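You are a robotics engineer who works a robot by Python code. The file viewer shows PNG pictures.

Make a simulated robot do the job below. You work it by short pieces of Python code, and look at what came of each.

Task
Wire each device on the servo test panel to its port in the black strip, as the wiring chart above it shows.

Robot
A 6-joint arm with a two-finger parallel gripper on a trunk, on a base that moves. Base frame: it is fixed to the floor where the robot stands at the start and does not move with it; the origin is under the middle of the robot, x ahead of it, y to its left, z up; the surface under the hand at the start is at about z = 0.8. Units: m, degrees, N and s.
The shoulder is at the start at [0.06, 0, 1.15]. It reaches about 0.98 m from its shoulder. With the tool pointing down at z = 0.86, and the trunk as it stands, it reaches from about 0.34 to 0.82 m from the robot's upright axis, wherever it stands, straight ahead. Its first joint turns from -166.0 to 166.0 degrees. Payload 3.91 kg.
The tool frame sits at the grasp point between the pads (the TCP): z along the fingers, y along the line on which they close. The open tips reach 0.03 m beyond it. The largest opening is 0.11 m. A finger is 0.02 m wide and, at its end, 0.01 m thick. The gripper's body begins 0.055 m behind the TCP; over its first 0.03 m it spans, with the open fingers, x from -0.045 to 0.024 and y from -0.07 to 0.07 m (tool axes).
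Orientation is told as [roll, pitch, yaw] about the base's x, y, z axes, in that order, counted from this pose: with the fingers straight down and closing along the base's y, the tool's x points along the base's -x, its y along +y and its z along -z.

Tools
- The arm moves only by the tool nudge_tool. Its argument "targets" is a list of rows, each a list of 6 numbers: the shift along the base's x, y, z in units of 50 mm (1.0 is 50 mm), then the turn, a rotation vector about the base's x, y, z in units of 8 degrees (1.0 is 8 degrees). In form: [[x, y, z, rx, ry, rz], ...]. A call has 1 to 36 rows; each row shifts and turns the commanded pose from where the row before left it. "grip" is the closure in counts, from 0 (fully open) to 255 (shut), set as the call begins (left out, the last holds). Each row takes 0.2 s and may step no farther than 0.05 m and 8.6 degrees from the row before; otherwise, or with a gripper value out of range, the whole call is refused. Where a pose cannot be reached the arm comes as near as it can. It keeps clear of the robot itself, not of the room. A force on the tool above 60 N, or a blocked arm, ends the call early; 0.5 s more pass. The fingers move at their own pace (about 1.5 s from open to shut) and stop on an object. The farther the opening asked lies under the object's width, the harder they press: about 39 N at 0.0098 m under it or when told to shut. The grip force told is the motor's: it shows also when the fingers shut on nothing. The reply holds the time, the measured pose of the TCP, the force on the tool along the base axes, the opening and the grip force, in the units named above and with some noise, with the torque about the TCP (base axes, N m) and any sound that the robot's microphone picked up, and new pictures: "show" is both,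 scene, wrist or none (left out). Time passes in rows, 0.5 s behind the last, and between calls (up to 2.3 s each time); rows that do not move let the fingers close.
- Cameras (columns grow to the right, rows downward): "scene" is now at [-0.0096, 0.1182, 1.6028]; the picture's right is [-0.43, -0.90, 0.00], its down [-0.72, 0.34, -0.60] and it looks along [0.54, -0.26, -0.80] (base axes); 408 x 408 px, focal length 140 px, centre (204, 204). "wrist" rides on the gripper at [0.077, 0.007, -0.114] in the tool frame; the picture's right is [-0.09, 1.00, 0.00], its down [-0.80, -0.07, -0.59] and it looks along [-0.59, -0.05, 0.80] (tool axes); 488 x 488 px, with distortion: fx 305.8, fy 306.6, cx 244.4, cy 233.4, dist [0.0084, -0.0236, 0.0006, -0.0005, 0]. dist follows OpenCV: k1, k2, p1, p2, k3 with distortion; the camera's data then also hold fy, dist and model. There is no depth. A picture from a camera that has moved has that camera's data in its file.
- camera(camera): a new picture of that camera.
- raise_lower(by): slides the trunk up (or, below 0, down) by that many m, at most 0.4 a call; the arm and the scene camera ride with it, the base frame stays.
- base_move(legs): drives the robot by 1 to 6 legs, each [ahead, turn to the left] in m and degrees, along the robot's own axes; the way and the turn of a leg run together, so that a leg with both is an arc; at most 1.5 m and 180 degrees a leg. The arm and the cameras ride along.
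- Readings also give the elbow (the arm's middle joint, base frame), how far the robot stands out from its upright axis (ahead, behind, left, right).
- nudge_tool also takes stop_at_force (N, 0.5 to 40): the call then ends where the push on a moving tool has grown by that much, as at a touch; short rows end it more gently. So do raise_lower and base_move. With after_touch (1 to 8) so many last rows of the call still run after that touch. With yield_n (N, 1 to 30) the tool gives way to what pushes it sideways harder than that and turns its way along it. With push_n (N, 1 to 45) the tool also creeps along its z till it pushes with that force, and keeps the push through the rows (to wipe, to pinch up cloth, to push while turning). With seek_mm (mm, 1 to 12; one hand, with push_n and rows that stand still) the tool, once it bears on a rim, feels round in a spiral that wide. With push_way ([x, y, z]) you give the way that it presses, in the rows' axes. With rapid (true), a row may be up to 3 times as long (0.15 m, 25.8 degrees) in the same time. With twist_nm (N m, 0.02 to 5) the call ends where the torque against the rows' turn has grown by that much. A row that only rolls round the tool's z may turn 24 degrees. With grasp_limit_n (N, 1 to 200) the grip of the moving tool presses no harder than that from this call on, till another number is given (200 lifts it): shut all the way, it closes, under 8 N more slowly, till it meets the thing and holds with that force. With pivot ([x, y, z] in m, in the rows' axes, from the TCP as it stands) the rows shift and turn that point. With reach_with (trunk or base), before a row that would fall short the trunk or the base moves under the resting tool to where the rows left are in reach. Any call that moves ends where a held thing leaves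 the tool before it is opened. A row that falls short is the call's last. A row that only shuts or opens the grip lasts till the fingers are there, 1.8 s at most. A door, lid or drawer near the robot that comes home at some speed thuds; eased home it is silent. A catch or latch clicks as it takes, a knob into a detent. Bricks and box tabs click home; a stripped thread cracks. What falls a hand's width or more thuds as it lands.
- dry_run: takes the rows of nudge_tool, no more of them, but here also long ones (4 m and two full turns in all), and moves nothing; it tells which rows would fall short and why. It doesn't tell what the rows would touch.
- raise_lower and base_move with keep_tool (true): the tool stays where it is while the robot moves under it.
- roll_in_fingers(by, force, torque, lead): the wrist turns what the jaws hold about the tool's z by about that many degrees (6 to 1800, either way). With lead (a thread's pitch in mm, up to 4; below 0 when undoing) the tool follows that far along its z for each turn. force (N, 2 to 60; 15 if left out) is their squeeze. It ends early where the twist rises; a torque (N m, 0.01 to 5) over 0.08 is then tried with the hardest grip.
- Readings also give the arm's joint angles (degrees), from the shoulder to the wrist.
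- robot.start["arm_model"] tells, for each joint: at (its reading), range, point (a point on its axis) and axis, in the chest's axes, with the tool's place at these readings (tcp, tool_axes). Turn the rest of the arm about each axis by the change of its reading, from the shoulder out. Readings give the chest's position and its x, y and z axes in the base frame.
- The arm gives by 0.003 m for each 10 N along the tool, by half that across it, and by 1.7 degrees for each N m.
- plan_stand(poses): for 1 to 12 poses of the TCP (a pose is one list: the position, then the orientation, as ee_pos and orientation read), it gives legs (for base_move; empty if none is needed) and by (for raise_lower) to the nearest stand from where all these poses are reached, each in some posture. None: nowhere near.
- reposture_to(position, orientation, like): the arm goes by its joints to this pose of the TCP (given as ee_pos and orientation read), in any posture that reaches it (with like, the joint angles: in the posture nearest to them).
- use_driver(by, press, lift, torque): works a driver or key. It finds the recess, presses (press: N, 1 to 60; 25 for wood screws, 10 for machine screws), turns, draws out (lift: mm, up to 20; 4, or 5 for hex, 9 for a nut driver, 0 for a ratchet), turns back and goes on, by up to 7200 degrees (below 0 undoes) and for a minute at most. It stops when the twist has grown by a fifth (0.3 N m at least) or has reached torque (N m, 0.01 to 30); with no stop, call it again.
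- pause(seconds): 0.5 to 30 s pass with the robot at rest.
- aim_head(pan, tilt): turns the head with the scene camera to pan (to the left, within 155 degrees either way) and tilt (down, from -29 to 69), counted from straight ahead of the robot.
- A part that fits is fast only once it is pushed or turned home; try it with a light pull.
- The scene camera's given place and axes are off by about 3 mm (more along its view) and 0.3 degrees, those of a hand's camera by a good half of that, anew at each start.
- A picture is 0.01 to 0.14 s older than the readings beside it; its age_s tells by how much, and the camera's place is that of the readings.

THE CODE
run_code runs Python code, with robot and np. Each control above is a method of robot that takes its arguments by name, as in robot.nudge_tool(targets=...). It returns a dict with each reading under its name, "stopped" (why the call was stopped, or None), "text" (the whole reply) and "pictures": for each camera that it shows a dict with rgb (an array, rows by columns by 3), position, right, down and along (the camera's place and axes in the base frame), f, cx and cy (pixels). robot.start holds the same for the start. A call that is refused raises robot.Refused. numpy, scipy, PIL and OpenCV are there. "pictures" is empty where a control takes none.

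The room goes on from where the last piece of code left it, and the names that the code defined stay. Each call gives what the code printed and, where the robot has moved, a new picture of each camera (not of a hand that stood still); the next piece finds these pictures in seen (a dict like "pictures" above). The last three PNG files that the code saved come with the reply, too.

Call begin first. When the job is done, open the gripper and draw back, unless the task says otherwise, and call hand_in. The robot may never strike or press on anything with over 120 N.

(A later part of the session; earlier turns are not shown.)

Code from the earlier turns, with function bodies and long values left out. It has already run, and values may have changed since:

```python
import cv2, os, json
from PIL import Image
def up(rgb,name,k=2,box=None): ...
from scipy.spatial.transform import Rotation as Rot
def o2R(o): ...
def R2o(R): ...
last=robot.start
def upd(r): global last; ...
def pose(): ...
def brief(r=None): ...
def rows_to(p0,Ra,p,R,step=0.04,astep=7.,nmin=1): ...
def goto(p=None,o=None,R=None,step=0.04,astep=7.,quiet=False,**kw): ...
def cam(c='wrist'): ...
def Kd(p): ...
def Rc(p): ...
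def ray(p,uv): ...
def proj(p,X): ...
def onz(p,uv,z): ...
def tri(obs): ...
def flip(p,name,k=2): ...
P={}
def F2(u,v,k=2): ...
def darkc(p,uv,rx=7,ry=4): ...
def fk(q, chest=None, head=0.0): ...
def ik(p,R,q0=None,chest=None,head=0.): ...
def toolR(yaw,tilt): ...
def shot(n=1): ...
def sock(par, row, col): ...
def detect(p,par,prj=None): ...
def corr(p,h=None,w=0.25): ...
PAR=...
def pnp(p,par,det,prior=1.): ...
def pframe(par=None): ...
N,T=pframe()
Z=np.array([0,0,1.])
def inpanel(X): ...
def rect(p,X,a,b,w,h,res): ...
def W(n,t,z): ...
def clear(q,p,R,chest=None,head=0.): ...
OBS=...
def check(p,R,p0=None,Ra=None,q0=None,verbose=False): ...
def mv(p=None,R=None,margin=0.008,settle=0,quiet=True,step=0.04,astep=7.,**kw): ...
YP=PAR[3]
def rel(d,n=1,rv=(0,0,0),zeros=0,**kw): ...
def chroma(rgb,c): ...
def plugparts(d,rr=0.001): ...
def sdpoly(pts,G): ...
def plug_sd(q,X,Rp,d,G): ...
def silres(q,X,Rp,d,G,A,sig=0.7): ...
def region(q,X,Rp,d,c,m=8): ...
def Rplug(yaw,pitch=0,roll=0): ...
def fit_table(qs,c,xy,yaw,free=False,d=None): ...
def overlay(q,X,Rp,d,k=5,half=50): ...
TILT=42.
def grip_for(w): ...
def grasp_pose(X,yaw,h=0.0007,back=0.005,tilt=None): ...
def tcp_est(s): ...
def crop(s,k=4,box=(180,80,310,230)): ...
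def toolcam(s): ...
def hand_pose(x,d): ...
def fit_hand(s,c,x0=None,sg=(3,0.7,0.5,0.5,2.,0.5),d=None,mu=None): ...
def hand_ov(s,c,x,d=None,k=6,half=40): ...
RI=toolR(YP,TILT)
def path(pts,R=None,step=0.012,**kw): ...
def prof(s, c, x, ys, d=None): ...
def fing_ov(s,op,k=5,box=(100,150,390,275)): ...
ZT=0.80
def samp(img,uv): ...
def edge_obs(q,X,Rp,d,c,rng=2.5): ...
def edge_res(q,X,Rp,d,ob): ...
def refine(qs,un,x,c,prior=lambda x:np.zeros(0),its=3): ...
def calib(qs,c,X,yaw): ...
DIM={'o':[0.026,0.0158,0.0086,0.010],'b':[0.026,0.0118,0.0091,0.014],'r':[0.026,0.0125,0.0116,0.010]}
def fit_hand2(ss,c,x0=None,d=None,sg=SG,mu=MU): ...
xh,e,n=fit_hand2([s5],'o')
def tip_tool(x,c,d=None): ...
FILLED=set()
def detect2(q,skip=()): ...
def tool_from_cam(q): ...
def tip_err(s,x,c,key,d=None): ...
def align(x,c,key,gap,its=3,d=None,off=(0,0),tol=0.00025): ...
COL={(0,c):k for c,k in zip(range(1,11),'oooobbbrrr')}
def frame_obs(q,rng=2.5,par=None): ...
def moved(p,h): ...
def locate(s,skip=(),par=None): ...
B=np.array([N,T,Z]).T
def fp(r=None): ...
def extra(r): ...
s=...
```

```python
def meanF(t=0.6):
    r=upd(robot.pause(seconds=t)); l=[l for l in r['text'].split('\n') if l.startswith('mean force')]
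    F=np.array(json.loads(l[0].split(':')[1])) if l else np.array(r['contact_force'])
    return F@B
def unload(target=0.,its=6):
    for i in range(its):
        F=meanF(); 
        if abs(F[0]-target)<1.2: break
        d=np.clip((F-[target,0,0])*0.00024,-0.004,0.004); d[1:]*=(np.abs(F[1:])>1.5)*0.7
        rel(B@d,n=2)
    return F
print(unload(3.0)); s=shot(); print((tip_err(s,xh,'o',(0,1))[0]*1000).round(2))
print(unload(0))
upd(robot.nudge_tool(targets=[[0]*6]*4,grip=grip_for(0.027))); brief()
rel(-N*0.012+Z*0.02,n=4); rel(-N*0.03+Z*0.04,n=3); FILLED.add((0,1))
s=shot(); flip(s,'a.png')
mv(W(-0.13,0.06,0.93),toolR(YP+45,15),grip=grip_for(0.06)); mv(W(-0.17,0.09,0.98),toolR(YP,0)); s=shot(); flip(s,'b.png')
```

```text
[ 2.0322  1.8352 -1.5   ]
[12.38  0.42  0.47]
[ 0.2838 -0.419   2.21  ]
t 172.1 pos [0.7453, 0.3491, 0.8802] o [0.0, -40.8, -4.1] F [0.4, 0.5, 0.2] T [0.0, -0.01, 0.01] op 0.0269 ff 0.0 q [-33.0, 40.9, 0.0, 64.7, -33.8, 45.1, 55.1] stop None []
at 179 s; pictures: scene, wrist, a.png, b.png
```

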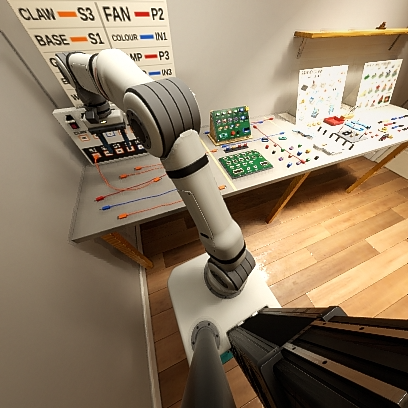

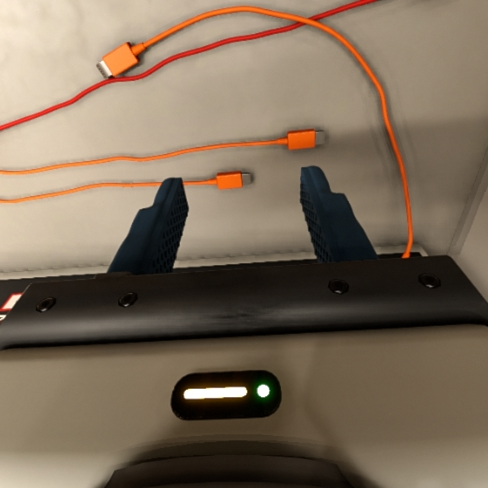

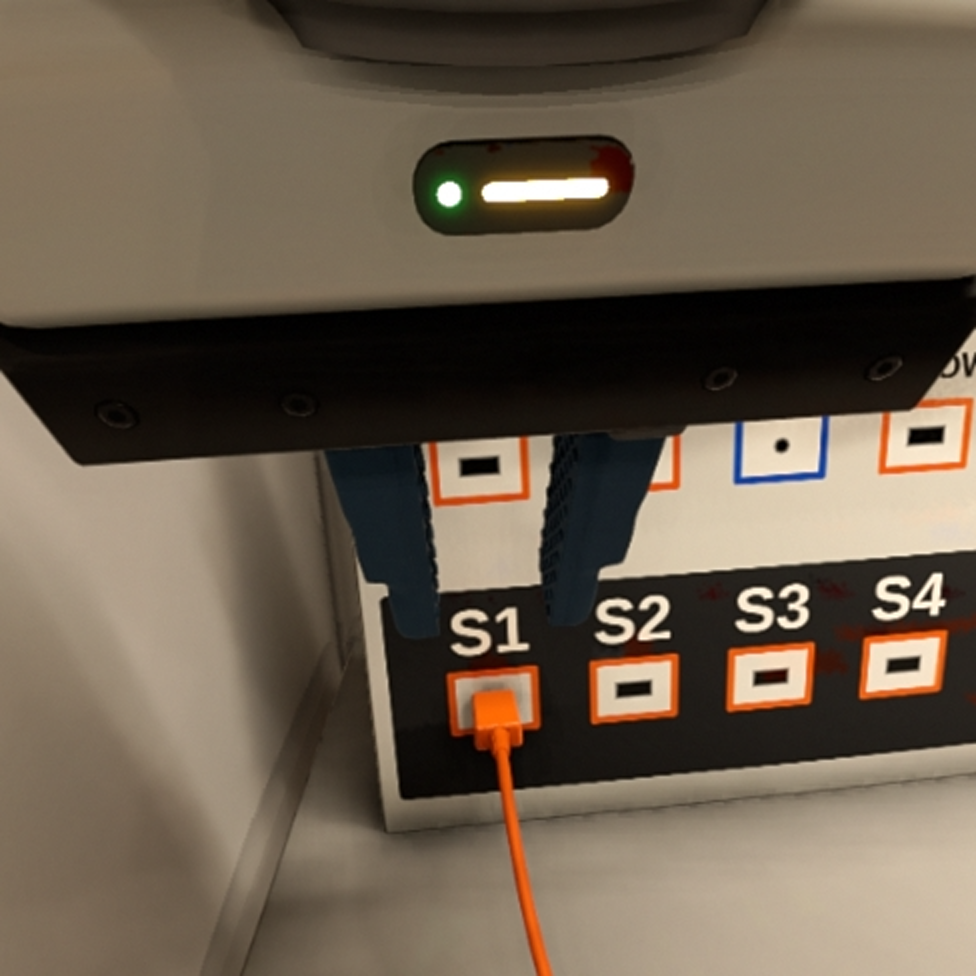

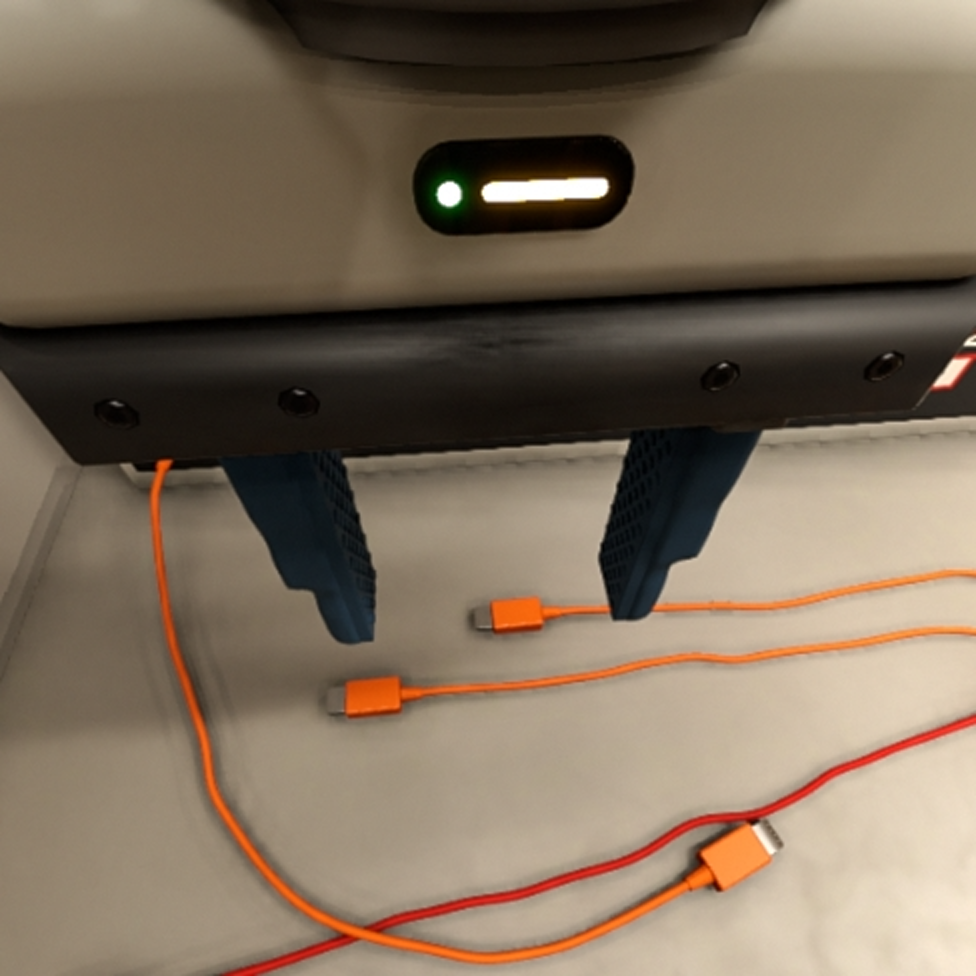

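```python
SG=np.array([4,0.4,0.3,0.3,0.35,0.4]); MU=np.array([1.5,1.1,0,0,0,0.])
def fit_table2(q,c,X,yaw,d=None,zsig=0.3):
    d=DIM[c] if d is None else d
    Xa,ya,_,e=fit_table([q],c,X,yaw,d=d)
    un=lambda x:(x[:3]/1000,Rplug(x[3]),d); z0=(ZT+d[2]/2)*1000-0.3
    x,e2,n=refine([q],un,np.r_[Xa*1000,ya],c,lambda x:np.array([(x[2]-z0)/zsig]))
    return x[:3]/1000,x[3],(round(e,2),round(e2,2),n)
def wrap(a): return (a+180)%360-180
def fdir(yaw): return np.array([np.cos(np.radians(yaw)),np.sin(np.radians(yaw)),0])
G={}
def look(c,X,yaw,yg=None,d=None,tilt=14,hh=0.05,ahead=0.012,op=0.05):
    d=DIM[c] if d is None else d; yg=yaw if yg is None else yg
    p,R=grasp_pose(np.array(X)+fdir(yg)*ahead,yg,hh,0,tilt)
    mv(p,R,grip=grip_for(op)); s=shot(); q=corr(s)
    X,yaw,e=fit_table2(q,c,X,yaw,d); print('look',inpanel(X).round(4),round(wrap(yaw-YP),1),e)
    G.update(c=c,X=X,yaw=yaw,d=d,ims=[overlay(q,X,Rplug(yaw),d,3,60)],top=s)
    return X,yaw
def show(name='a.png'): 
    ims=G['ims']; h=max(i.shape[0] for i in ims)
    Image.fromarray(np.hstack([np.pad(i,((0,h-i.shape[0]),(0,0),(0,0))) for i in ims])).save(name)
def descend(yg=None,gapw=0.013,side=0.,df=1.5):
    c,X,yaw,d=G['c'],G['X'],G['yaw'],G['d']; yg=yaw if yg is None else yg
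    lf=np.cross(Z,fdir(yg)); Xt=X-lf*(MU[1]/1000-side); back=0.005+df/1000
    p,R=grasp_pose(Xt,yg,0.04,back); mv(p,R,grip=grip_for(d[1]+gapw))
    p,R=grasp_pose(Xt,yg,0.016,back); mv(p,R,step=0.01)
    for it in range(2):
        s=shot(); q=corr(s); pe,Re=tcp_est(s)
        # sideways from this picture, lengthwise from the top view
        un=lambda x:(x[:3]/1000,Rplug(yaw),d)
        Xa,_,_,_=fit_table([q],c,X,yaw,d=d)
        x,e,n=refine([q],un,Xa*1000,c,lambda x:np.array([(x[2]-X[2]*1000)/1.0,((x/1000-X)@fdir(yg))*1000/0.7]))
        dl=(x/1000-X)@lf
        if abs(dl)>0.004 or n<15: print('odd fit',dl,n,e); dl=0
        pg,Rg=grasp_pose(Xt+lf*dl,yg,0.016 if it==0 else 0.0035,back); dv=pg-pe
        rv=Rot.from_matrix(Rg@Re.T).as_rotvec(degrees=True); rv*=np.linalg.norm(rv)>0.45
        if it==0 and np.linalg.norm(dv[:2])<0.002: dv[2]-=0.0125; r=rel(dv,n=4,rv=rv,stop_at_force=4); break
        r=rel(dv,n=4,rv=rv,stop_at_force=4)
    if r['stopped']: brief(r); raise RuntimeError('early touch')
    r=rel([0,0,-0.008],n=12,stop_at_force=2.5); zt=r['ee_pos'][2]
    if not r['stopped']: brief(r); raise RuntimeError('no touch')
    s=shot()
    x,e,n=fit_hand2([s],c,x0=[df,MU[1]-side*1000,0.7,wrap(yaw-yg),0,0],d=d,sg=np.array([4,4,0.2,4,0.2,0.3]),mu=np.array([df,MU[1],0.7,wrap(yaw-yg),0,0])); print('touch z',zt,last['ee_pos'][2],'plug',x.round(1),round(e,2),n)
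    G['ims'].append(hand_ov(s,c,x,d,4,45)); G['xt']=x; G['yg']=yg
def close():
    c,d=G['c'],G['d']
    rel([0,0,0.0006]); upd(robot.nudge_tool(targets=[[0]*6]*6,grip=255,grasp_limit_n=10)); o1=last['opening']
    upd(robot.nudge_tool(targets=[[0]*6]*4,grip=255,grasp_limit_n=200))
    rel(Z*0.015,n=3); s=shot(); x,e,n=fit_hand2([s],c,d=d,sg=SG,mu=MU); xf,_,_=fit_hand2([s],c,x,d=d,sg=SG*[1,1,1,1,8,1],mu=MU)
    print('opening',o1,last['opening'],last['finger_force'],'hand',x.round(2),round(e,2),n,'free',xf.round(1)); G['xh']=x; G['s0']=s
    G['ims'].append(hand_ov(s,c,x,d,6,30))
look('o',[0.6292,0.2577,0.8045],86.3); descend(); close(); show()
```

```text
look [-0.1447  0.141   0.8039] 90.8 (np.float64(0.09), np.float64(0.18), 99)
touch z 0.8294 0.8294 plug [ 1.4  3.   0.9 -0.3  0.1  0. ] 0.18 68
opening 0.0157 0.0146 38.5 hand [ 1.51  1.24  0.68 -0.72  0.45  0.05] 0.32 63 free [ 1.8  1.2  0.6 -0.7  0.8  0.2]
at 194 s; pictures: scene, wrist, a.png
```

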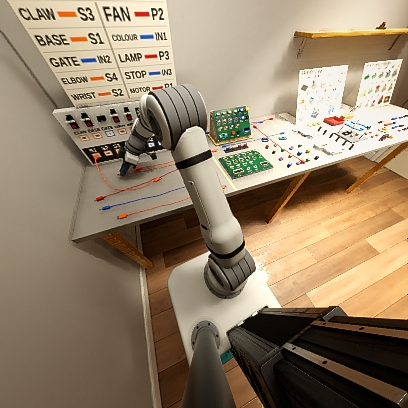

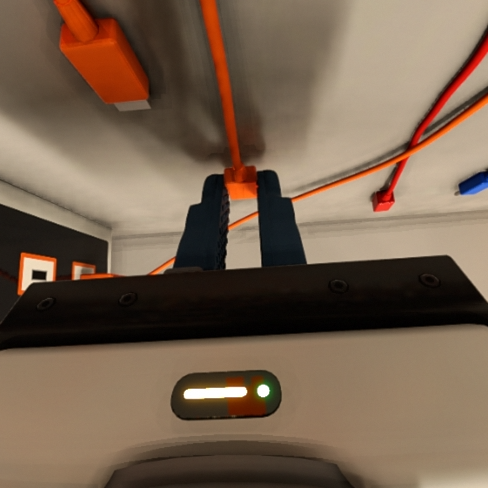

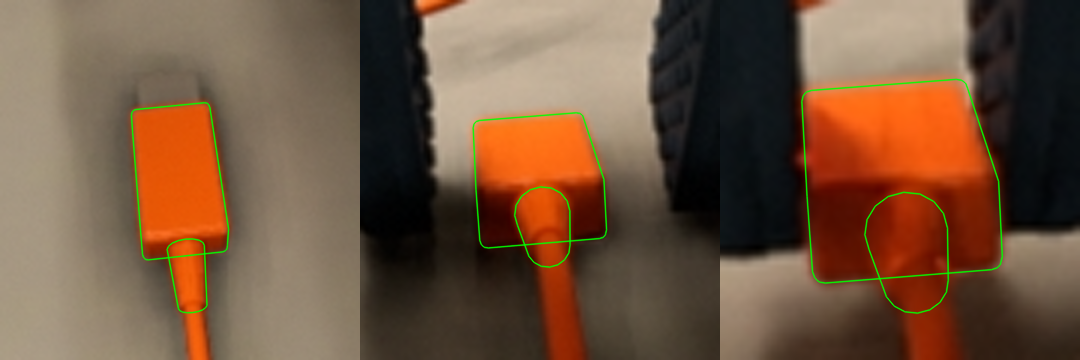

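```python
BIAS={'o':np.array([0.0002,0.0]),'b':np.array([0.0002,0.0]),'r':np.array([0.0002,0.0])}
def pre(key,gap=0.025,dz=0.):
    tp,Rp=tip_tool(G['xh'],G['c'],G['d']); return sock(PAR,*key)-gap*N-RI@tp+Z*dz
def heard(r): return [l for l in r['text'].split('\n') if l.startswith('heard')]
def servo(key,gaps=(0.014,0.009,0.005,0.002)):
    c,x,d=G['c'],G['xh'],G['d']; log=[]
    assert COL[key]==c and key not in FILLED
    for i,gap in enumerate(list(gaps)+[None]):
        s=shot(); er,ang,n,e=tip_err(s,x,c,key,d); log.append(str((er*1000).round(1)))
        if e>0.4: raise RuntimeError(f'bad locate {n} {e}')
        if gap is None: break
        dv=np.array([-gap,*BIAS[c]])-er
        if i>=2: dv[1:]*=0.75
        rv=-B@ang if (np.abs(ang).max()>0.5 and i<2) else np.zeros(3)
        dp=B@dv-np.cross(np.radians(rv),pose()[1]@tip_tool(x,c,d)[0])
        r=rel(dp,n=int(max(3,np.linalg.norm(dp)/0.002)),rv=rv,stop_at_force=4)
        if r['stopped']: log.append('TOUCH'); s=shot(); er,ang,n,e=tip_err(s,x,c,key,d); break
    print('servo',' '.join(log),'ang',ang.round(1),n); G['er']=er; G['sl']=s
    return er
def push(key,fmax=24):
    c,x,d=G['c'],G['xh'],G['d']; er=G['er']; snap=False
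    dv=np.array([0.0035-er[0],*(0.6*(BIAS[c]-er[1:]))])
    r=rel(B@dv,n=8,stop_at_force=5); snap|=bool(heard(r)); s=shot(); er,ang,n,e=tip_err(s,x,c,key,d); print('in',(er*1000).round(1),fp(),bool(r['stopped']),heard(r))
    if er[0]<0.0022 and r['stopped']: G['ims'].append(hand_ov(s,c,x,d,6,30)); return False
    for i in range(12):
        F=meanF(0.5); lat=np.clip(F[1:]*0.00012,-0.0005,0.0005)*(np.abs(F[1:])>2)
        if F[0]<-fmax or (snap and F[0]<-13): break
        if er[0]<0.0035 and F[0]<-9: break
        r=rel(B@np.array([0.0015 if snap else 0.003,*lat]),n=5,stop_at_force=14); snap|=bool(heard(r))
        s=shot(); snap|=bool(heard(last)); er,ang,n,e=tip_err(s,x,c,key,d); print(' ',(er*1000).round(1),fp(),heard(r),end=';')
    xf,e,n=fit_hand2([s],c,x,d=d,sg=SG*[1,1,1,1,8,1],mu=MU)
    print('\nsnap',snap,'hand now',xf.round(1)); G['ims'].append(hand_ov(s,c,x,d,6,30)); G['sin']=s
    return snap
def release(key):
    c,x,d=G['c'],G['xh'],G['d']
    F=unload(3.0); er=tip_err(shot(),x,c,key,d)[0]; print('pull',F.round(1),(er*1000).round(1)); unload(0,3)
    upd(robot.nudge_tool(targets=[[0]*6]*4,grip=grip_for(d[1]+0.011)))
    rel(-N*0.012+Z*0.02,n=4); rel(-N*0.025+Z*0.03,n=3); FILLED.add(key)
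    s=shot(); q=locate(s)[0]; G['ims'].append(overlay(q,sock(PAR,*key)-N*d[0]/2,Rplug(YP),d,4,45))
mv(W(-0.15,0.19,0.87),toolR(YP+75,TILT),step=0.015)
mv(W(-0.12,0.20,0.885),toolR(YP+35,TILT),step=0.015)
mv(pre((0,2)),RI,step=0.015)
servo((0,2)); ok=push((0,2))
if ok: release((0,2))
G['ims']=G['ims'][2:]; show()
```

```text
servo [-24.7  -1.3   0.4] [-13.5   0.9  -1.2] [-7.9 -0.5  0.4] [-6.1  0.7  0.1] [-1.7  0.2  0.2] ang [ 0.1 -0.1 -0.1] 101
in [ 3.4 -1.   0.1] [-2.  -0.1  0. ] False []
  [ 4.8 -0.9  0.1] [-4.7 -1.5  0.3] [];  [ 6.9 -0.3  0. ] [-8.6 -1.8 -2.1] [];  [10.2 -0.3  0.1] [-8.6 -1.9 -2.1] ['heard: snap'];  [11.2 -0.3  0.1] [-8.1 -0.3 -1. ] [];  [11.3 -0.3  0.1] [-12.6  -0.8  -1.8] [];  [11.4 -0.3  0. ] [-16.3  -1.   -1.1] [];
snap True hand now [ 2.8  1.1 -0.2 -0.5  2.   0.3]
pull [ 3.7 -2.  -1.3] [11.3 -0.2  0.2]
at 233 s; pictures: scene, wrist, a.png
```

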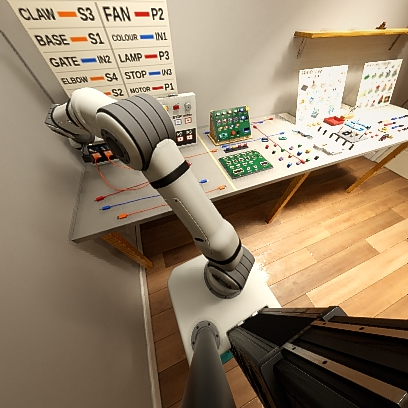

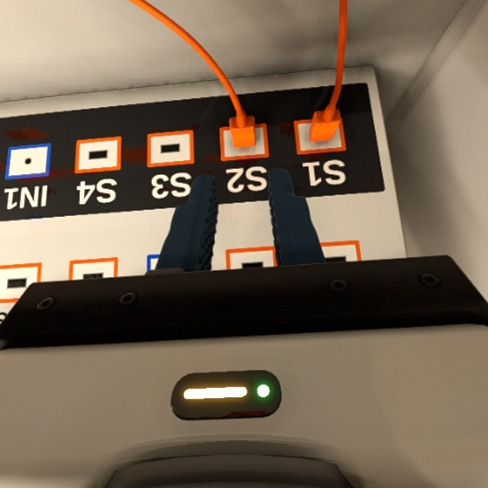

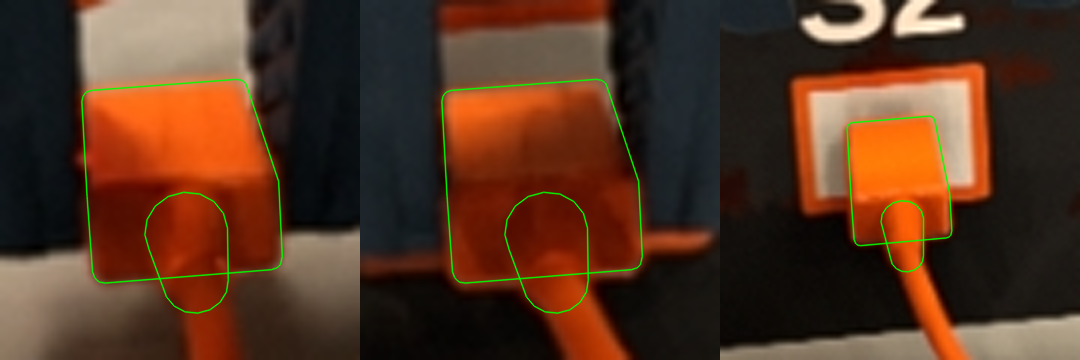

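```python
def valid_mask(s):
    m=np.ones((488,488),np.uint8)
    cv2.fillPoly(m,[np.array([[0,278],[488,250],[488,488],[0,488]])],0)
    q=toolcam(s); op=s.get('op',0.11)
    for sg in(-1,1):
        pts=np.array([[x,0.0014+sg*(op/2+y),z] for x in(-0.012,0.012) for y,z in((-0.002,0.032),(0.013,0.032),(0.026,-0.03),(-0.002,-0.03))])
        cv2.fillConvexPoly(m,cv2.convexHull(proj(q,pts).astype(np.int32)),0)
    return m
def ortho(ss,n0=-0.43,n1=0.02,t0=0.34,t1=-0.40,res=0.0008,z=0.805,name='m.png'):
    tt,nn=np.meshgrid(np.arange(t0,t1,-res),np.arange(n1,n0,-res))
    Pw=W(0,0,z)+nn.reshape(-1,1)*N+tt.reshape(-1,1)*T
    out=np.full(tt.shape+(3,),60,np.uint8); best=np.full(tt.shape,9.)
    for s in ss:
        q=corr(s); Xc=(Pw-q['position'])@Rc(q); zz=np.maximum(Xc[:,2],1e-3); xn,yn=Xc[:,0]/zz,Xc[:,1]/zz; r2=np.minimum(xn**2+yn**2,1.5); k=1+0.0084*r2-0.0236*r2**2
        uv=np.stack([q['f']*xn*k+q['cx'],q['fy']*yn*k+q['cy']],-1).reshape(tt.shape+(2,)).astype(np.float32)
        im=cv2.remap(s['rgb'],uv[...,0],uv[...,1],cv2.INTER_CUBIC); m=cv2.remap(valid_mask(s),uv[...,0],uv[...,1],cv2.INTER_NEAREST)>0
        dd=np.linalg.norm(Xc,axis=1).reshape(tt.shape); m&=dd<best; out[m]=im[m]; best[m]=dd[m]
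    for t in np.arange(np.ceil(t1*10)/10,t0,0.1):
        u=int((t0-t)/res); cv2.putText(out,f'{t:.1f}',(u-12,12),0,0.45,(0,110,0),1,cv2.LINE_AA)
        for n in np.arange(np.ceil(n0*10)/10,n1,0.1): cv2.drawMarker(out,(u,int((n1-n)/res)),(0,130,0),0,7)
    for n in np.arange(np.ceil(n0*10)/10,n1,0.1): cv2.putText(out,f'{n:.1f}',(2,int((n1-n)/res)+4),0,0.45,(0,110,0),1,cv2.LINE_AA)
    Image.fromarray(out).save(name); G['map']=(t0,n1,res); return out
def M(u,v,z=0.8045): t0,n1,res=G['map']; return W(n1-v*res,t0-u*res,z)
def Mp(u,v,u2,v2):
    # plug centre and a point it points to
    X=M(u,v); dd=M(u2,v2)-X; return X,np.degrees(np.arctan2(dd[1],dd[0]))
def shot():
    upd(robot.pause(seconds=0.5))
    p=cam(); p['ee']=np.array(last['ee_pos']); p['o']=np.array(last['orientation']); p['q']=np.array(last['joint angles']); p['op']=last['opening']; return p
def survey(pts=((-0.25,0.10),(-0.25,-0.14)),z=1.12,tilt=4,**kw):
    ss=[]; p,_=pose(); x=inpanel(p)
    if p[2]<1.0: mv(W(min(x[0],-0.11),min(x[1],0.22),1.0))
    for n,t in pts:
        mv(W(n,t,z),toolR(YP,tilt),grip=0); ss.append(shot())
    ortho(ss,**kw); G['ss']=ss
survey()
```

```text
at 238 s; pictures: scene, wrist, m.png
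```

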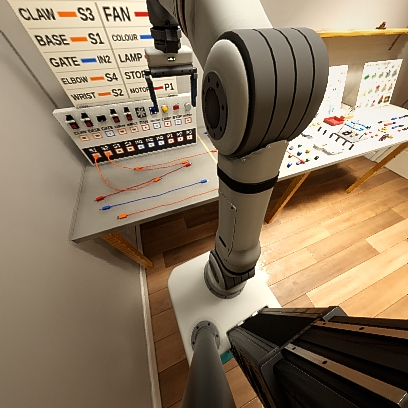

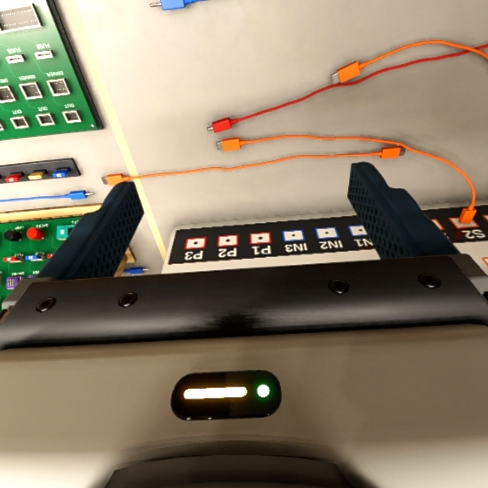

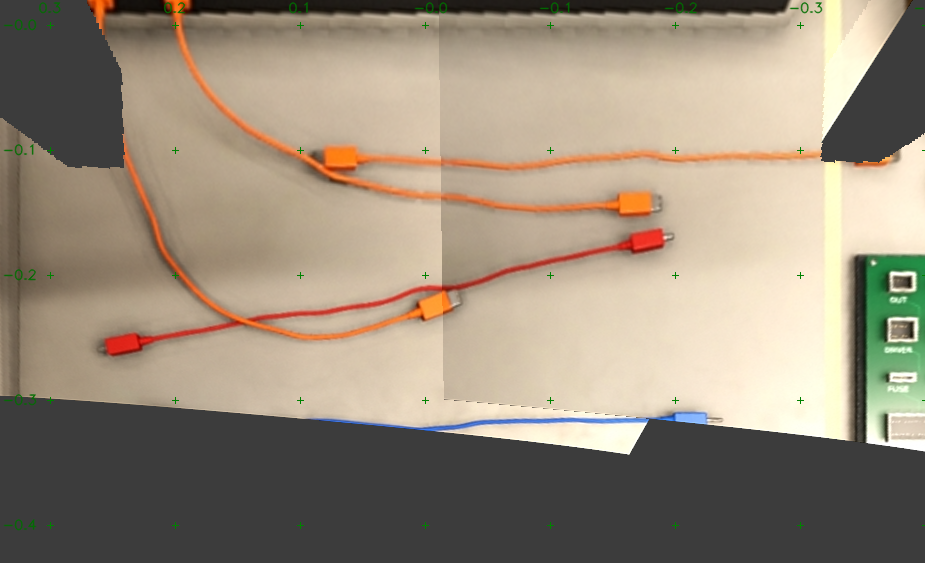

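```python
print(onz(corr(G['ss'][1]),(111,179),0.805), inpanel(onz(corr(G['ss'][1]),(111,179),0.805)))
X=onz(corr(G['ss'][1]),(111,179),0.805)
mv(W(-0.16,-0.28,0.95),toolR(YP-80,14))
look('o',X,YP-90); descend(); close(); show()
```

```text
[ 0.6294 -0.2514  0.805 ] [-0.1035 -0.3644  0.805 ]
Traceback (most recent call last):
  File "code37", line 5, in <module>
    look('o',X,YP-90); descend(); close(); show()
    ~~~~^^^^^^^^^^^^^
  File "code34", line 15, in look
    mv(p,R,grip=grip_for(op)); s=shot(); q=corr(s)
    ~~^^^^^^^^^^^^^^^^^^^^^^^
  File "code12", line 41, in mv
    if bad or w['d']<margin: raise RuntimeError(f'path {np.round(q)} {w} {bad}')
                             ^^^^^^^^^^^^^^^^^^^^^^^^^^^^^^^^^^^^^^^^^^^^^^^^^^^
RuntimeError: path [ 21.  32.   0.  73. -14.  71.  78.] {'d': np.float64(0.0058), 'w': 'body/stand'} set()
at 241 s; pictures: scene, wrist
```

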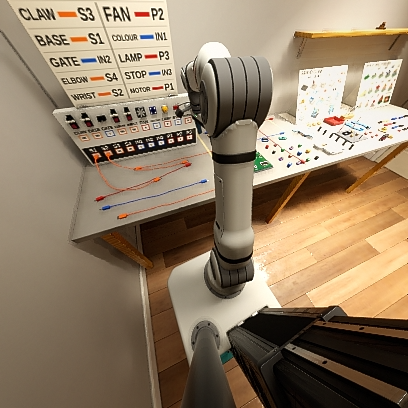

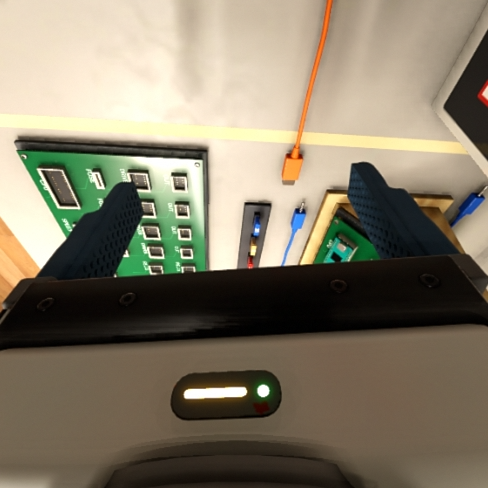

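```python
for nm,a,b in [('top L',(473,499),(99,553)),('top R',(695,495),(338,506)),('board TL',(465,506),(90,561)),('base FL',(459,688),(123,751)),('base FR',(717,682),(393,684)),('board BL',(471,673),(130,735))]:
    X,e=tri([(P['c2'],F2(*a)),(P['c3'],F2(*b))]); print(nm,inpanel(X),e)
print('base back L',inpanel(onz(P['p1'],F2(841,658),0.806)),'back wall',inpanel(onz(P['c2'],F2(418,522),0.8)))
for n,(k,u,v) in dict(redfar=('c3',580,512),bluefar=('c3',510,538),redx_far=('c3',453,579),blue_r=('c3',594,653),blue_l=('c3',167,764),redx_near=('c4',566,797),bluefar_l=('p1',832,636)).items(): print(n,inpanel(onz(P[k],F2(u,v),0.805)))
```

```text
top L [ 0.0632 -0.4077  0.9483] [array([-0. ,  0.1]), array([-0. , -0.1])]
top R [ 0.0673 -0.6279  0.9447] [array([-0. ,  0.4]), array([-0. , -0.3])]
board TL [ 0.0571 -0.3998  0.9455] [array([-0. ,  0.3]), array([-0. , -0.3])]
base FL [-0.0614 -0.39    0.809 ] [array([-0. ,  0.5]), array([ 0. , -0.6])]
base FR [-0.0614 -0.6462  0.8107] [array([0. , 0.2]), array([-0. , -0.2])]
board BL [-0.0563 -0.4025  0.8262] [array([-0.,  0.]), array([-0., -0.])]
base back L [ 0.0801 -0.3871  0.806 ] back wall [ 0.1805 -0.3313  0.8   ]
redfar [ 0.1239 -0.9216  0.805 ]
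bluefar [ 0.1049 -0.8202  0.805 ]
redx_far [ 0.0601 -0.7362  0.805 ]
blue_r [-0.0798 -0.8563  0.805 ]
blue_l [-0.0822 -0.43    0.805 ]
redx_near [-0.3673 -0.7565  0.805 ]
bluefar_l [ 0.1075 -0.3938  0.805 ]
at 241 s; pictures: none, as the robot has not moved
```

```python
OBS=[o for o in OBS if o[0] not in('stand','wallB')]+[('wallB',[0.18,-3,0],[1,3,3])]+[('stand',[n,-0.648,0.8],[0.082,-0.386,min(0.955,0.826+(n+0.056)*1.03+0.035)]) for n in np.arange(-0.064,0.06,0.015)]
look('o',X,YP-90); descend(); close(); show()
```

```text
Traceback (most recent call last):
  File "code39", line 3, in <module>
    look('o',X,YP-90); descend(); close(); show()
    ~~~~^^^^^^^^^^^^^
  File "code34", line 15, in look
    mv(p,R,grip=grip_for(op)); s=shot(); q=corr(s)
    ~~^^^^^^^^^^^^^^^^^^^^^^^
  File "code12", line 41, in mv
    if bad or w['d']<margin: raise RuntimeError(f'path {np.round(q)} {w} {bad}')
                             ^^^^^^^^^^^^^^^^^^^^^^^^^^^^^^^^^^^^^^^^^^^^^^^^^^^
RuntimeError: path [ 23.  42.   0.  56. -14.  78.  74.] {'d': np.float64(-0.0028), 'w': 'tip/stand'} set()
at 241 s; pictures: none, as the robot has not moved
```

```python
look('o',W(-0.1035,-0.362,0.8045),YP-90); descend(); close(); show()
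```

```text
look [-0.101  -0.3326  0.804 ] -84.0 (np.float64(0.51), np.float64(0.44), 30)
touch z 0.8289 0.829 plug [ 0.7  1.8  0.6 -8.2 -0.  -0.4] 0.4 34
opening 0.0025 0.0024 21.3 hand [14.41  1.1   0.07  0.    0.02 -0.01] 0.38 5 free [13.6  1.1  0.1  0.   1.3 -0. ]
at 256 s; pictures: scene, wrist, a.png
```

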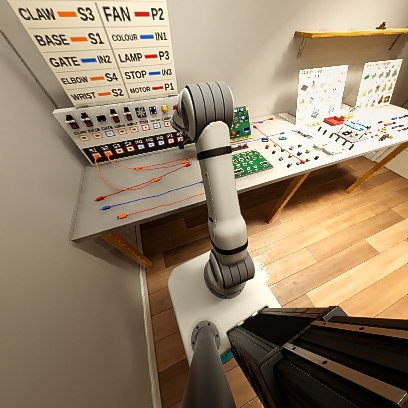

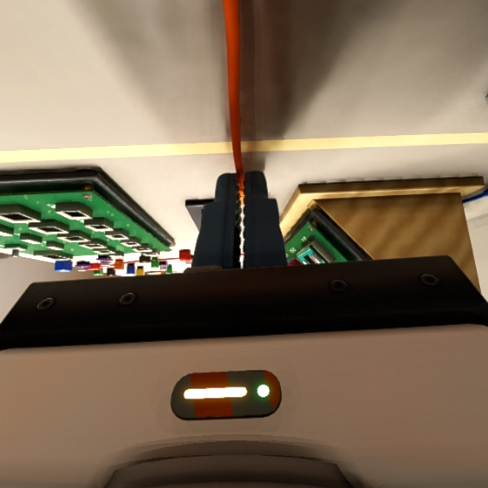

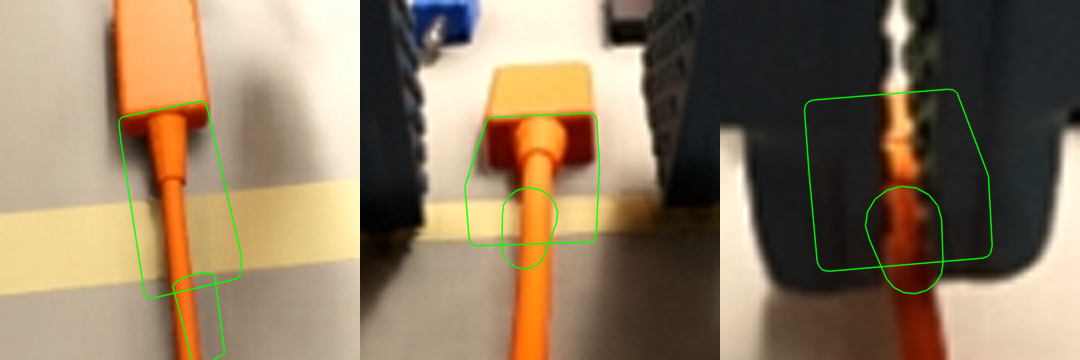

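```python
rel(-Z*0.0145,n=4,stop_at_force=4); upd(robot.nudge_tool(targets=[[0]*6]*5,grip=grip_for(0.03))); rel(Z*0.03,n=3)
def chroma(rgb,c):
    a=rgb.astype(np.float32); R,G_,B_=a[...,0],a[...,1],a[...,2]
    if c=='o':
        b=np.clip((R-215)/35,0,1); lo=0.28-0.05*b; hi=0.78-0.36*b
        return np.clip(((R-B_)/(R+B_+8)-lo)/(hi-lo),0,1)*np.clip(((R-G_)/(R+G_+8)-0.03*b)/(0.2-0.14*b),0,1)
    if c=='r':
        b=np.clip((R-170)/50,0,1); return np.clip(((R-G_)/(R+G_+8)-0.12+0.04*b)/(0.6-0.38*b),0,1)
    b=np.clip((B_-170)/50,0,1)
    return np.clip(((B_-R)/(R+B_+8)+0.1-0.08*b)/(0.65-0.4*b),0,1)*np.clip(((B_-G_)/(B_+G_+8)-0.05+0.04*b)/(0.15-0.07*b),0,1)
def look(c,X,yaw,yg=None,d=None,tilt=14,hh=0.05,ahead=0.012,op=0.05):
    d=DIM[c] if d is None else d; yg=yaw if yg is None else yg; X0=np.array(X)
    p,R=grasp_pose(X0+fdir(yg)*ahead,yg,hh,0,tilt)
    mv(p,R,grip=grip_for(op)); s=shot(); q=corr(s)
    X,yaw,e=fit_table2(q,c,X0,yaw,d); print('look',inpanel(X).round(4),round(wrap(yaw-YP),1),[float(v) for v in e])
    G.update(c=c,X=X,yaw=yaw,d=d,ims=[overlay(q,X,Rplug(yaw),d,3,60)],top=s)
    if e[0]>0.25 or e[2]<55 or np.linalg.norm((X-X0)[:2])>0.015: show(); raise RuntimeError('doubtful fit')
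    return X,yaw
def pick(*a,side=0.,gapw=0.013,**kw):
    look(*a,**kw); descend(side=side,gapw=gapw); x=G['xt']
    if abs(x[0]-1.5)>3 or abs(x[3])>6: show(); raise RuntimeError('doubtful place')
    close()
    if abs(last['opening']-(G['d'][1]-0.001))>0.0015: show(); raise RuntimeError('doubtful grip')
pick('o',W(-0.1035,-0.362,0.8045),YP-90); show()
```

```text
look [-0.0973 -0.3572  0.804 ] -84.8 [0.38, 0.26, 98.0]
Traceback (most recent call last):
  File "code41", line 25, in <module>
    pick('o',W(-0.1035,-0.362,0.8045),YP-90); show()
    ~~~~^^^^^^^^^^^^^^^^^^^^^^^^^^^^^^^^^^^^
  File "code41", line 21, in pick
    look(*a,**kw); descend(side=side,gapw=gapw); x=G['xt']
    ~~~~^^^^^^^^^
  File "code41", line 18, in look
    if e[0]>0.25 or e[2]<55 or np.linalg.norm((X-X0)[:2])>0.015: show(); raise RuntimeError('doubtful fit')
                                                                         ^^^^^^^^^^^^^^^^^^^^^^^^^^^^^^^^^^
RuntimeError: doubtful fit
at 261 s; pictures: scene, wrist, a.png
```

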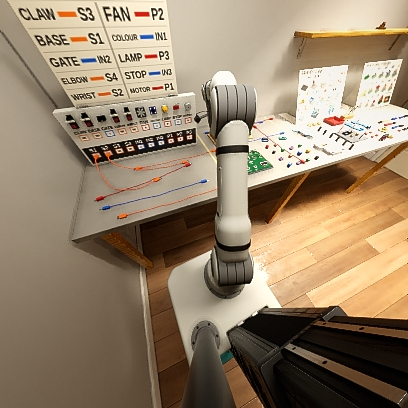

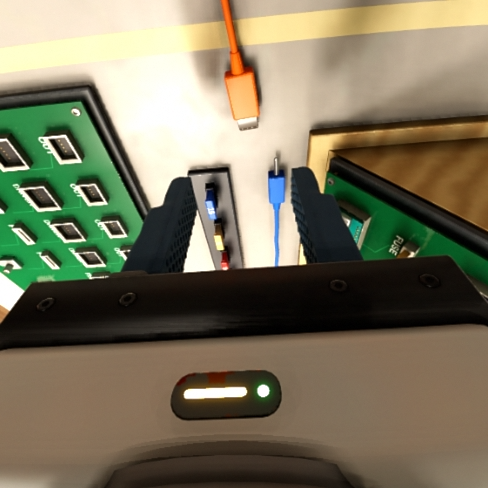

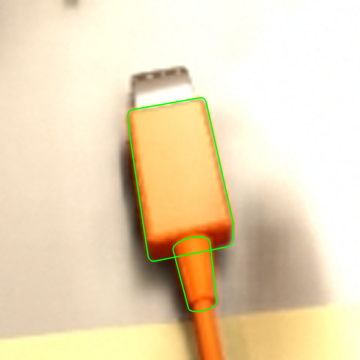

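```python
def chroma(rgb,c):
    a=rgb.astype(np.float32); R,G_,B_=a[...,0],a[...,1],a[...,2]
    if c=='o':
        b=np.clip((R-205)/35,0,1); lo=0.28-0.1*b; hi=0.78-0.46*b
        return np.clip(((R-B_)/(R+B_+8)-lo)/(hi-lo),0,1)*np.clip(((R-G_)/(R+G_+8)-0.04*b)/(0.2-0.15*b),0,1)
    if c=='r':
        b=np.clip((R-170)/50,0,1); return np.clip(((R-G_)/(R+G_+8)-0.12+0.04*b)/(0.6-0.42*b),0,1)
    b=np.clip((B_-170)/50,0,1)
    return np.clip(((B_-R)/(R+B_+8)+0.1-0.1*b)/(0.65-0.47*b),0,1)*np.clip(((B_-G_)/(B_+G_+8)-0.05+0.04*b)/(0.15-0.09*b),0,1)
pick('o',G['X'],G['yaw']); show()
```

```text
look [-0.0977 -0.3584  0.804 ] -84.3 [0.15, 0.3, 97.0]
touch z 0.8283 0.8292 plug [2.5 1.3 1.1 0.3 0.4 0. ] 0.32 70
opening 0.0155 0.0147 38.9 hand [ 2.33  1.24  1.04 -0.8   1.01  0.14] 0.45 70 free [ 2.9  1.2  0.8 -0.7  1.4  0.2]
at 275 s; pictures: scene, wrist, a.png
```

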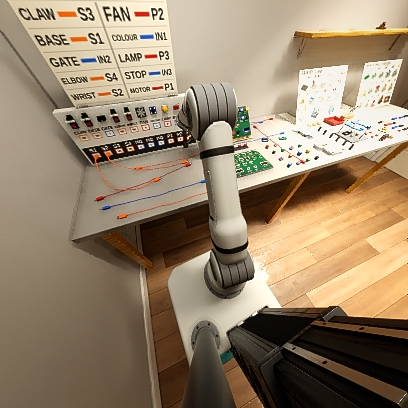

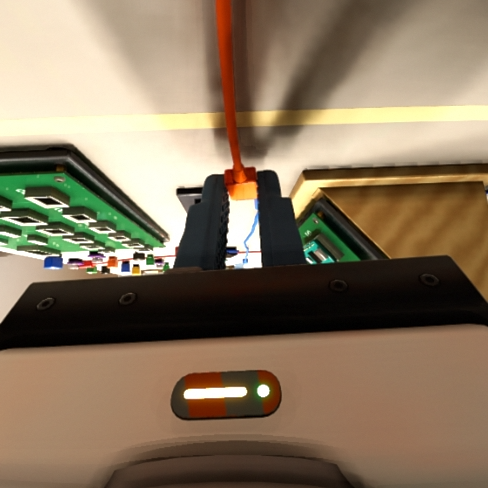

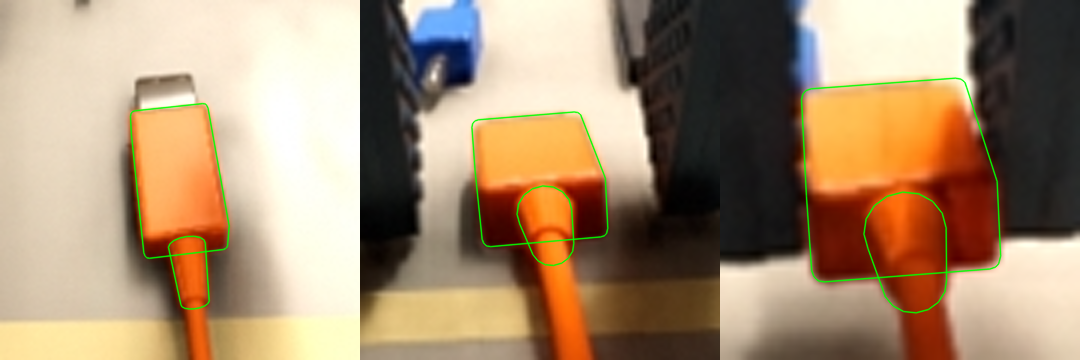

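```python
SG=np.array([3,0.3,0.12,0.1,0.08,0.2]); MU=np.array([1.5,1.15,0.45,-0.4,0.3,0.])
def refit(key):
    s=shot(); x,e,n=fit_hand2([s],G['c'],G['xh'],d=G['d'],sg=SG,mu=MU); xf,_,_=fit_hand2([s],G['c'],x,d=G['d'],sg=SG*[1,1,3,1,40,1],mu=MU)
    x0,_,_=fit_hand2([G['s0']],G['c'],G['xh'],d=G['d'],sg=SG,mu=MU)
    print('refit',x.round(2),round(e,2),n,'free',xf.round(1),'at pick',x0.round(2)); G['ims']=[hand_ov(G['s0'],G['c'],x0,G['d'],6,30),hand_ov(s,G['c'],x0,G['d'],6,30)]; G['xh']=x0
    return x,xf
def lay(key,n,t,wait=8,via=None):
    path([W(n,t,1.285)],RI,step=0.008); upd(robot.pause(seconds=wait))
    e=inpanel(pre(key,0.04,0.025)); a=np.array([n,t,1.262])
    pts=[W(*a)]+([] if via is None else [W(*v) for v in via])+[W(*e)]
    path(pts,RI,step=0.01)
def insert(key):
    mv(pre(key,0.03,0.0),RI,step=0.015)
    servo(key); ok=push(key)
    if ok: release(key)
    show(); return ok
mv(W(-0.13,-0.30,0.92),toolR(YP-70,TILT),step=0.015)
mv(W(-0.14,-0.18,1.05),toolR(YP-30,TILT),step=0.015)
mv(W(-0.13,-0.13,1.17),RI,step=0.015); mv(W(-0.13,-0.13,1.285),RI,step=0.01)
lay((0,3),-0.235,-0.15)
refit((0,3)); show(); up(cam('scene')['rgb'],'b.png',3,(40,80,280,240))
```

```text
refit [ 2.91  1.07  0.66 -0.48  0.38  0.01] 0.41 43 free [ 2.8  1.1  0.5 -0.5  2.3  0. ] at pick [ 2.54  1.25  1.03 -0.48  0.39  0.05]
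at 308 s; pictures: scene, wrist, a.png, b.png
```

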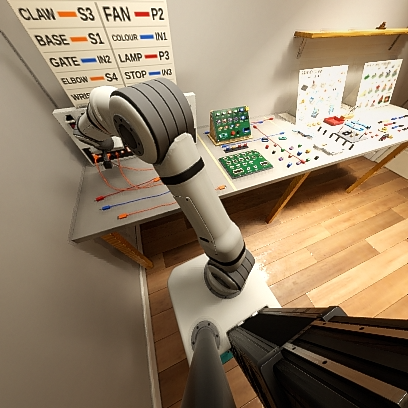

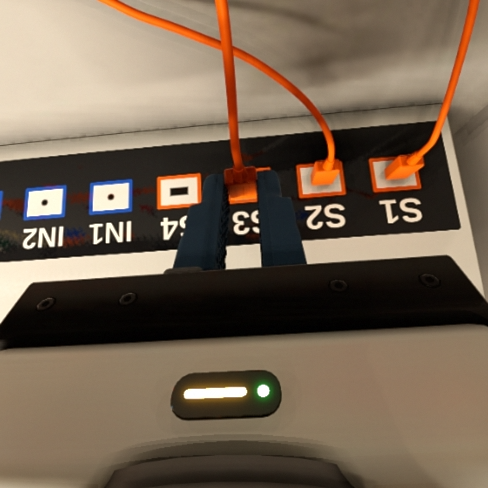

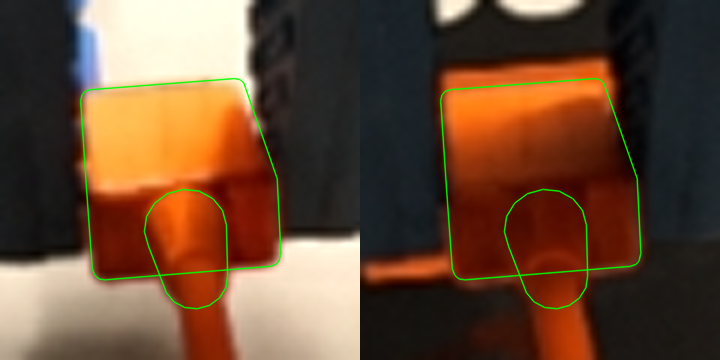

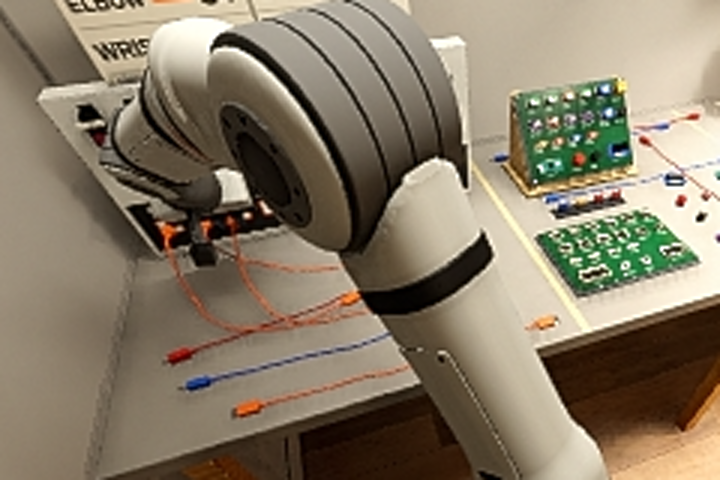

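```python
G['xh']=np.array([2.5,1.15,0.75,-0.45,0.35,0.])
ok=insert((0,3))
if ok: survey(((-0.32,0.10),(-0.32,-0.14)),z=1.16)
```

```text
servo [-29.9  -1.2  -2.2] [-13.9   1.3   1.7] [-9.5 -0.1 -1.1] [-4.2  0.6 -0.2] [-3.2  0.3  0.5] ang [-0.1 -0.3 -0.2] 125
in [ 2.3 -1.2  0.8] [-1.6  1.2 -0.3] False []
  [ 4.2 -0.5  0.7] [-5.2 -0.6  0.4] [];  [ 5.8 -0.1  0.7] [-8.8 -1.3 -0.4] [];  [ 9.3 -0.1  0.7] [-8.5 -0.5 -2.8] ['heard: snap'];  [10.6 -0.1  0.6] [-8.8 -1.  -0.8] [];  [10.6 -0.   0.6] [-11.6  -1.   -1.5] [];  [10.7 -0.   0.6] [-17.7  -2.3  -2. ] [];
snap True hand now [ 2.8  1.1  0.4 -0.4  0.1  0. ]
pull [ 2.7  1.  -1.5] [10.7  0.   0.7]
at 350 s; pictures: scene, wrist, a.png, m.png
```

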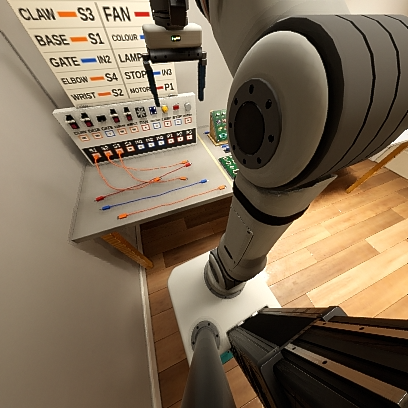

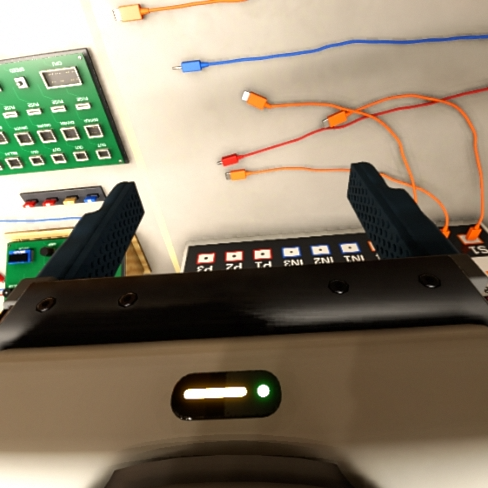

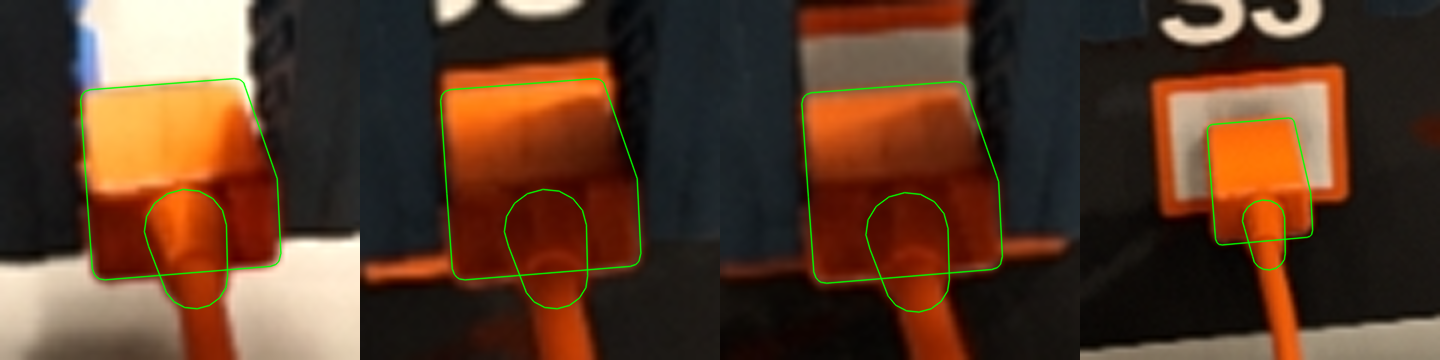

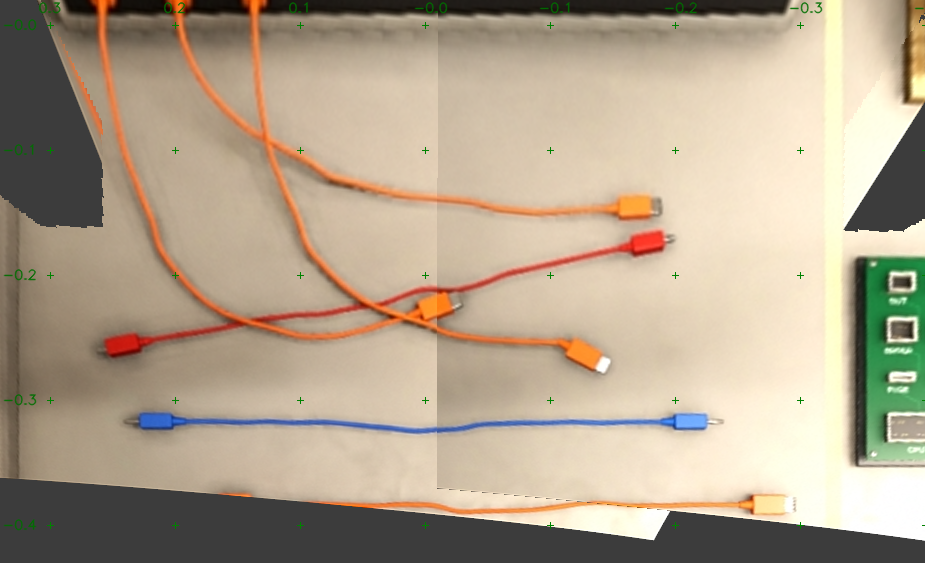

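```python
for c in 'obr': BIAS[c]=np.array([0.0001,0.00035])
X,yw=Mp(585,355,603,366); print(inpanel(X),yw-YP)
mv(X+Z*0.15,toolR(YP-70,10),grip=grip_for(0.05))
pick('o',X,yw); show(); brief()
```

```text
[-0.264  -0.128   0.8045] -121.42956561483844
look [-0.2605 -0.1278  0.8041] -118.4 [0.11, 0.25, 98.0]
touch z 0.829 0.829 plug [-0.2  2.2  1.7 -0.1  1.   0.3] 0.32 70
opening 0.0154 0.0147 39.2 hand [ 0.85  1.29  0.34 -0.55  0.37  0.25] 0.35 58 free [ 1.2  1.3  0.1 -0.5  1.1  0.3]
t 366.7 pos [0.5015, 0.0141, 0.844] o [-0.2, -42.0, -122.7] F [-0.3, 0.0, -1.3] T [0.0, 0.02, 0.03] op 0.0147 ff 39.2 q [-14.0, 24.7, 0.0, 98.7, -27.2, 89.9, 145.0] stop None []
at 367 s; pictures: scene, wrist, a.png
```

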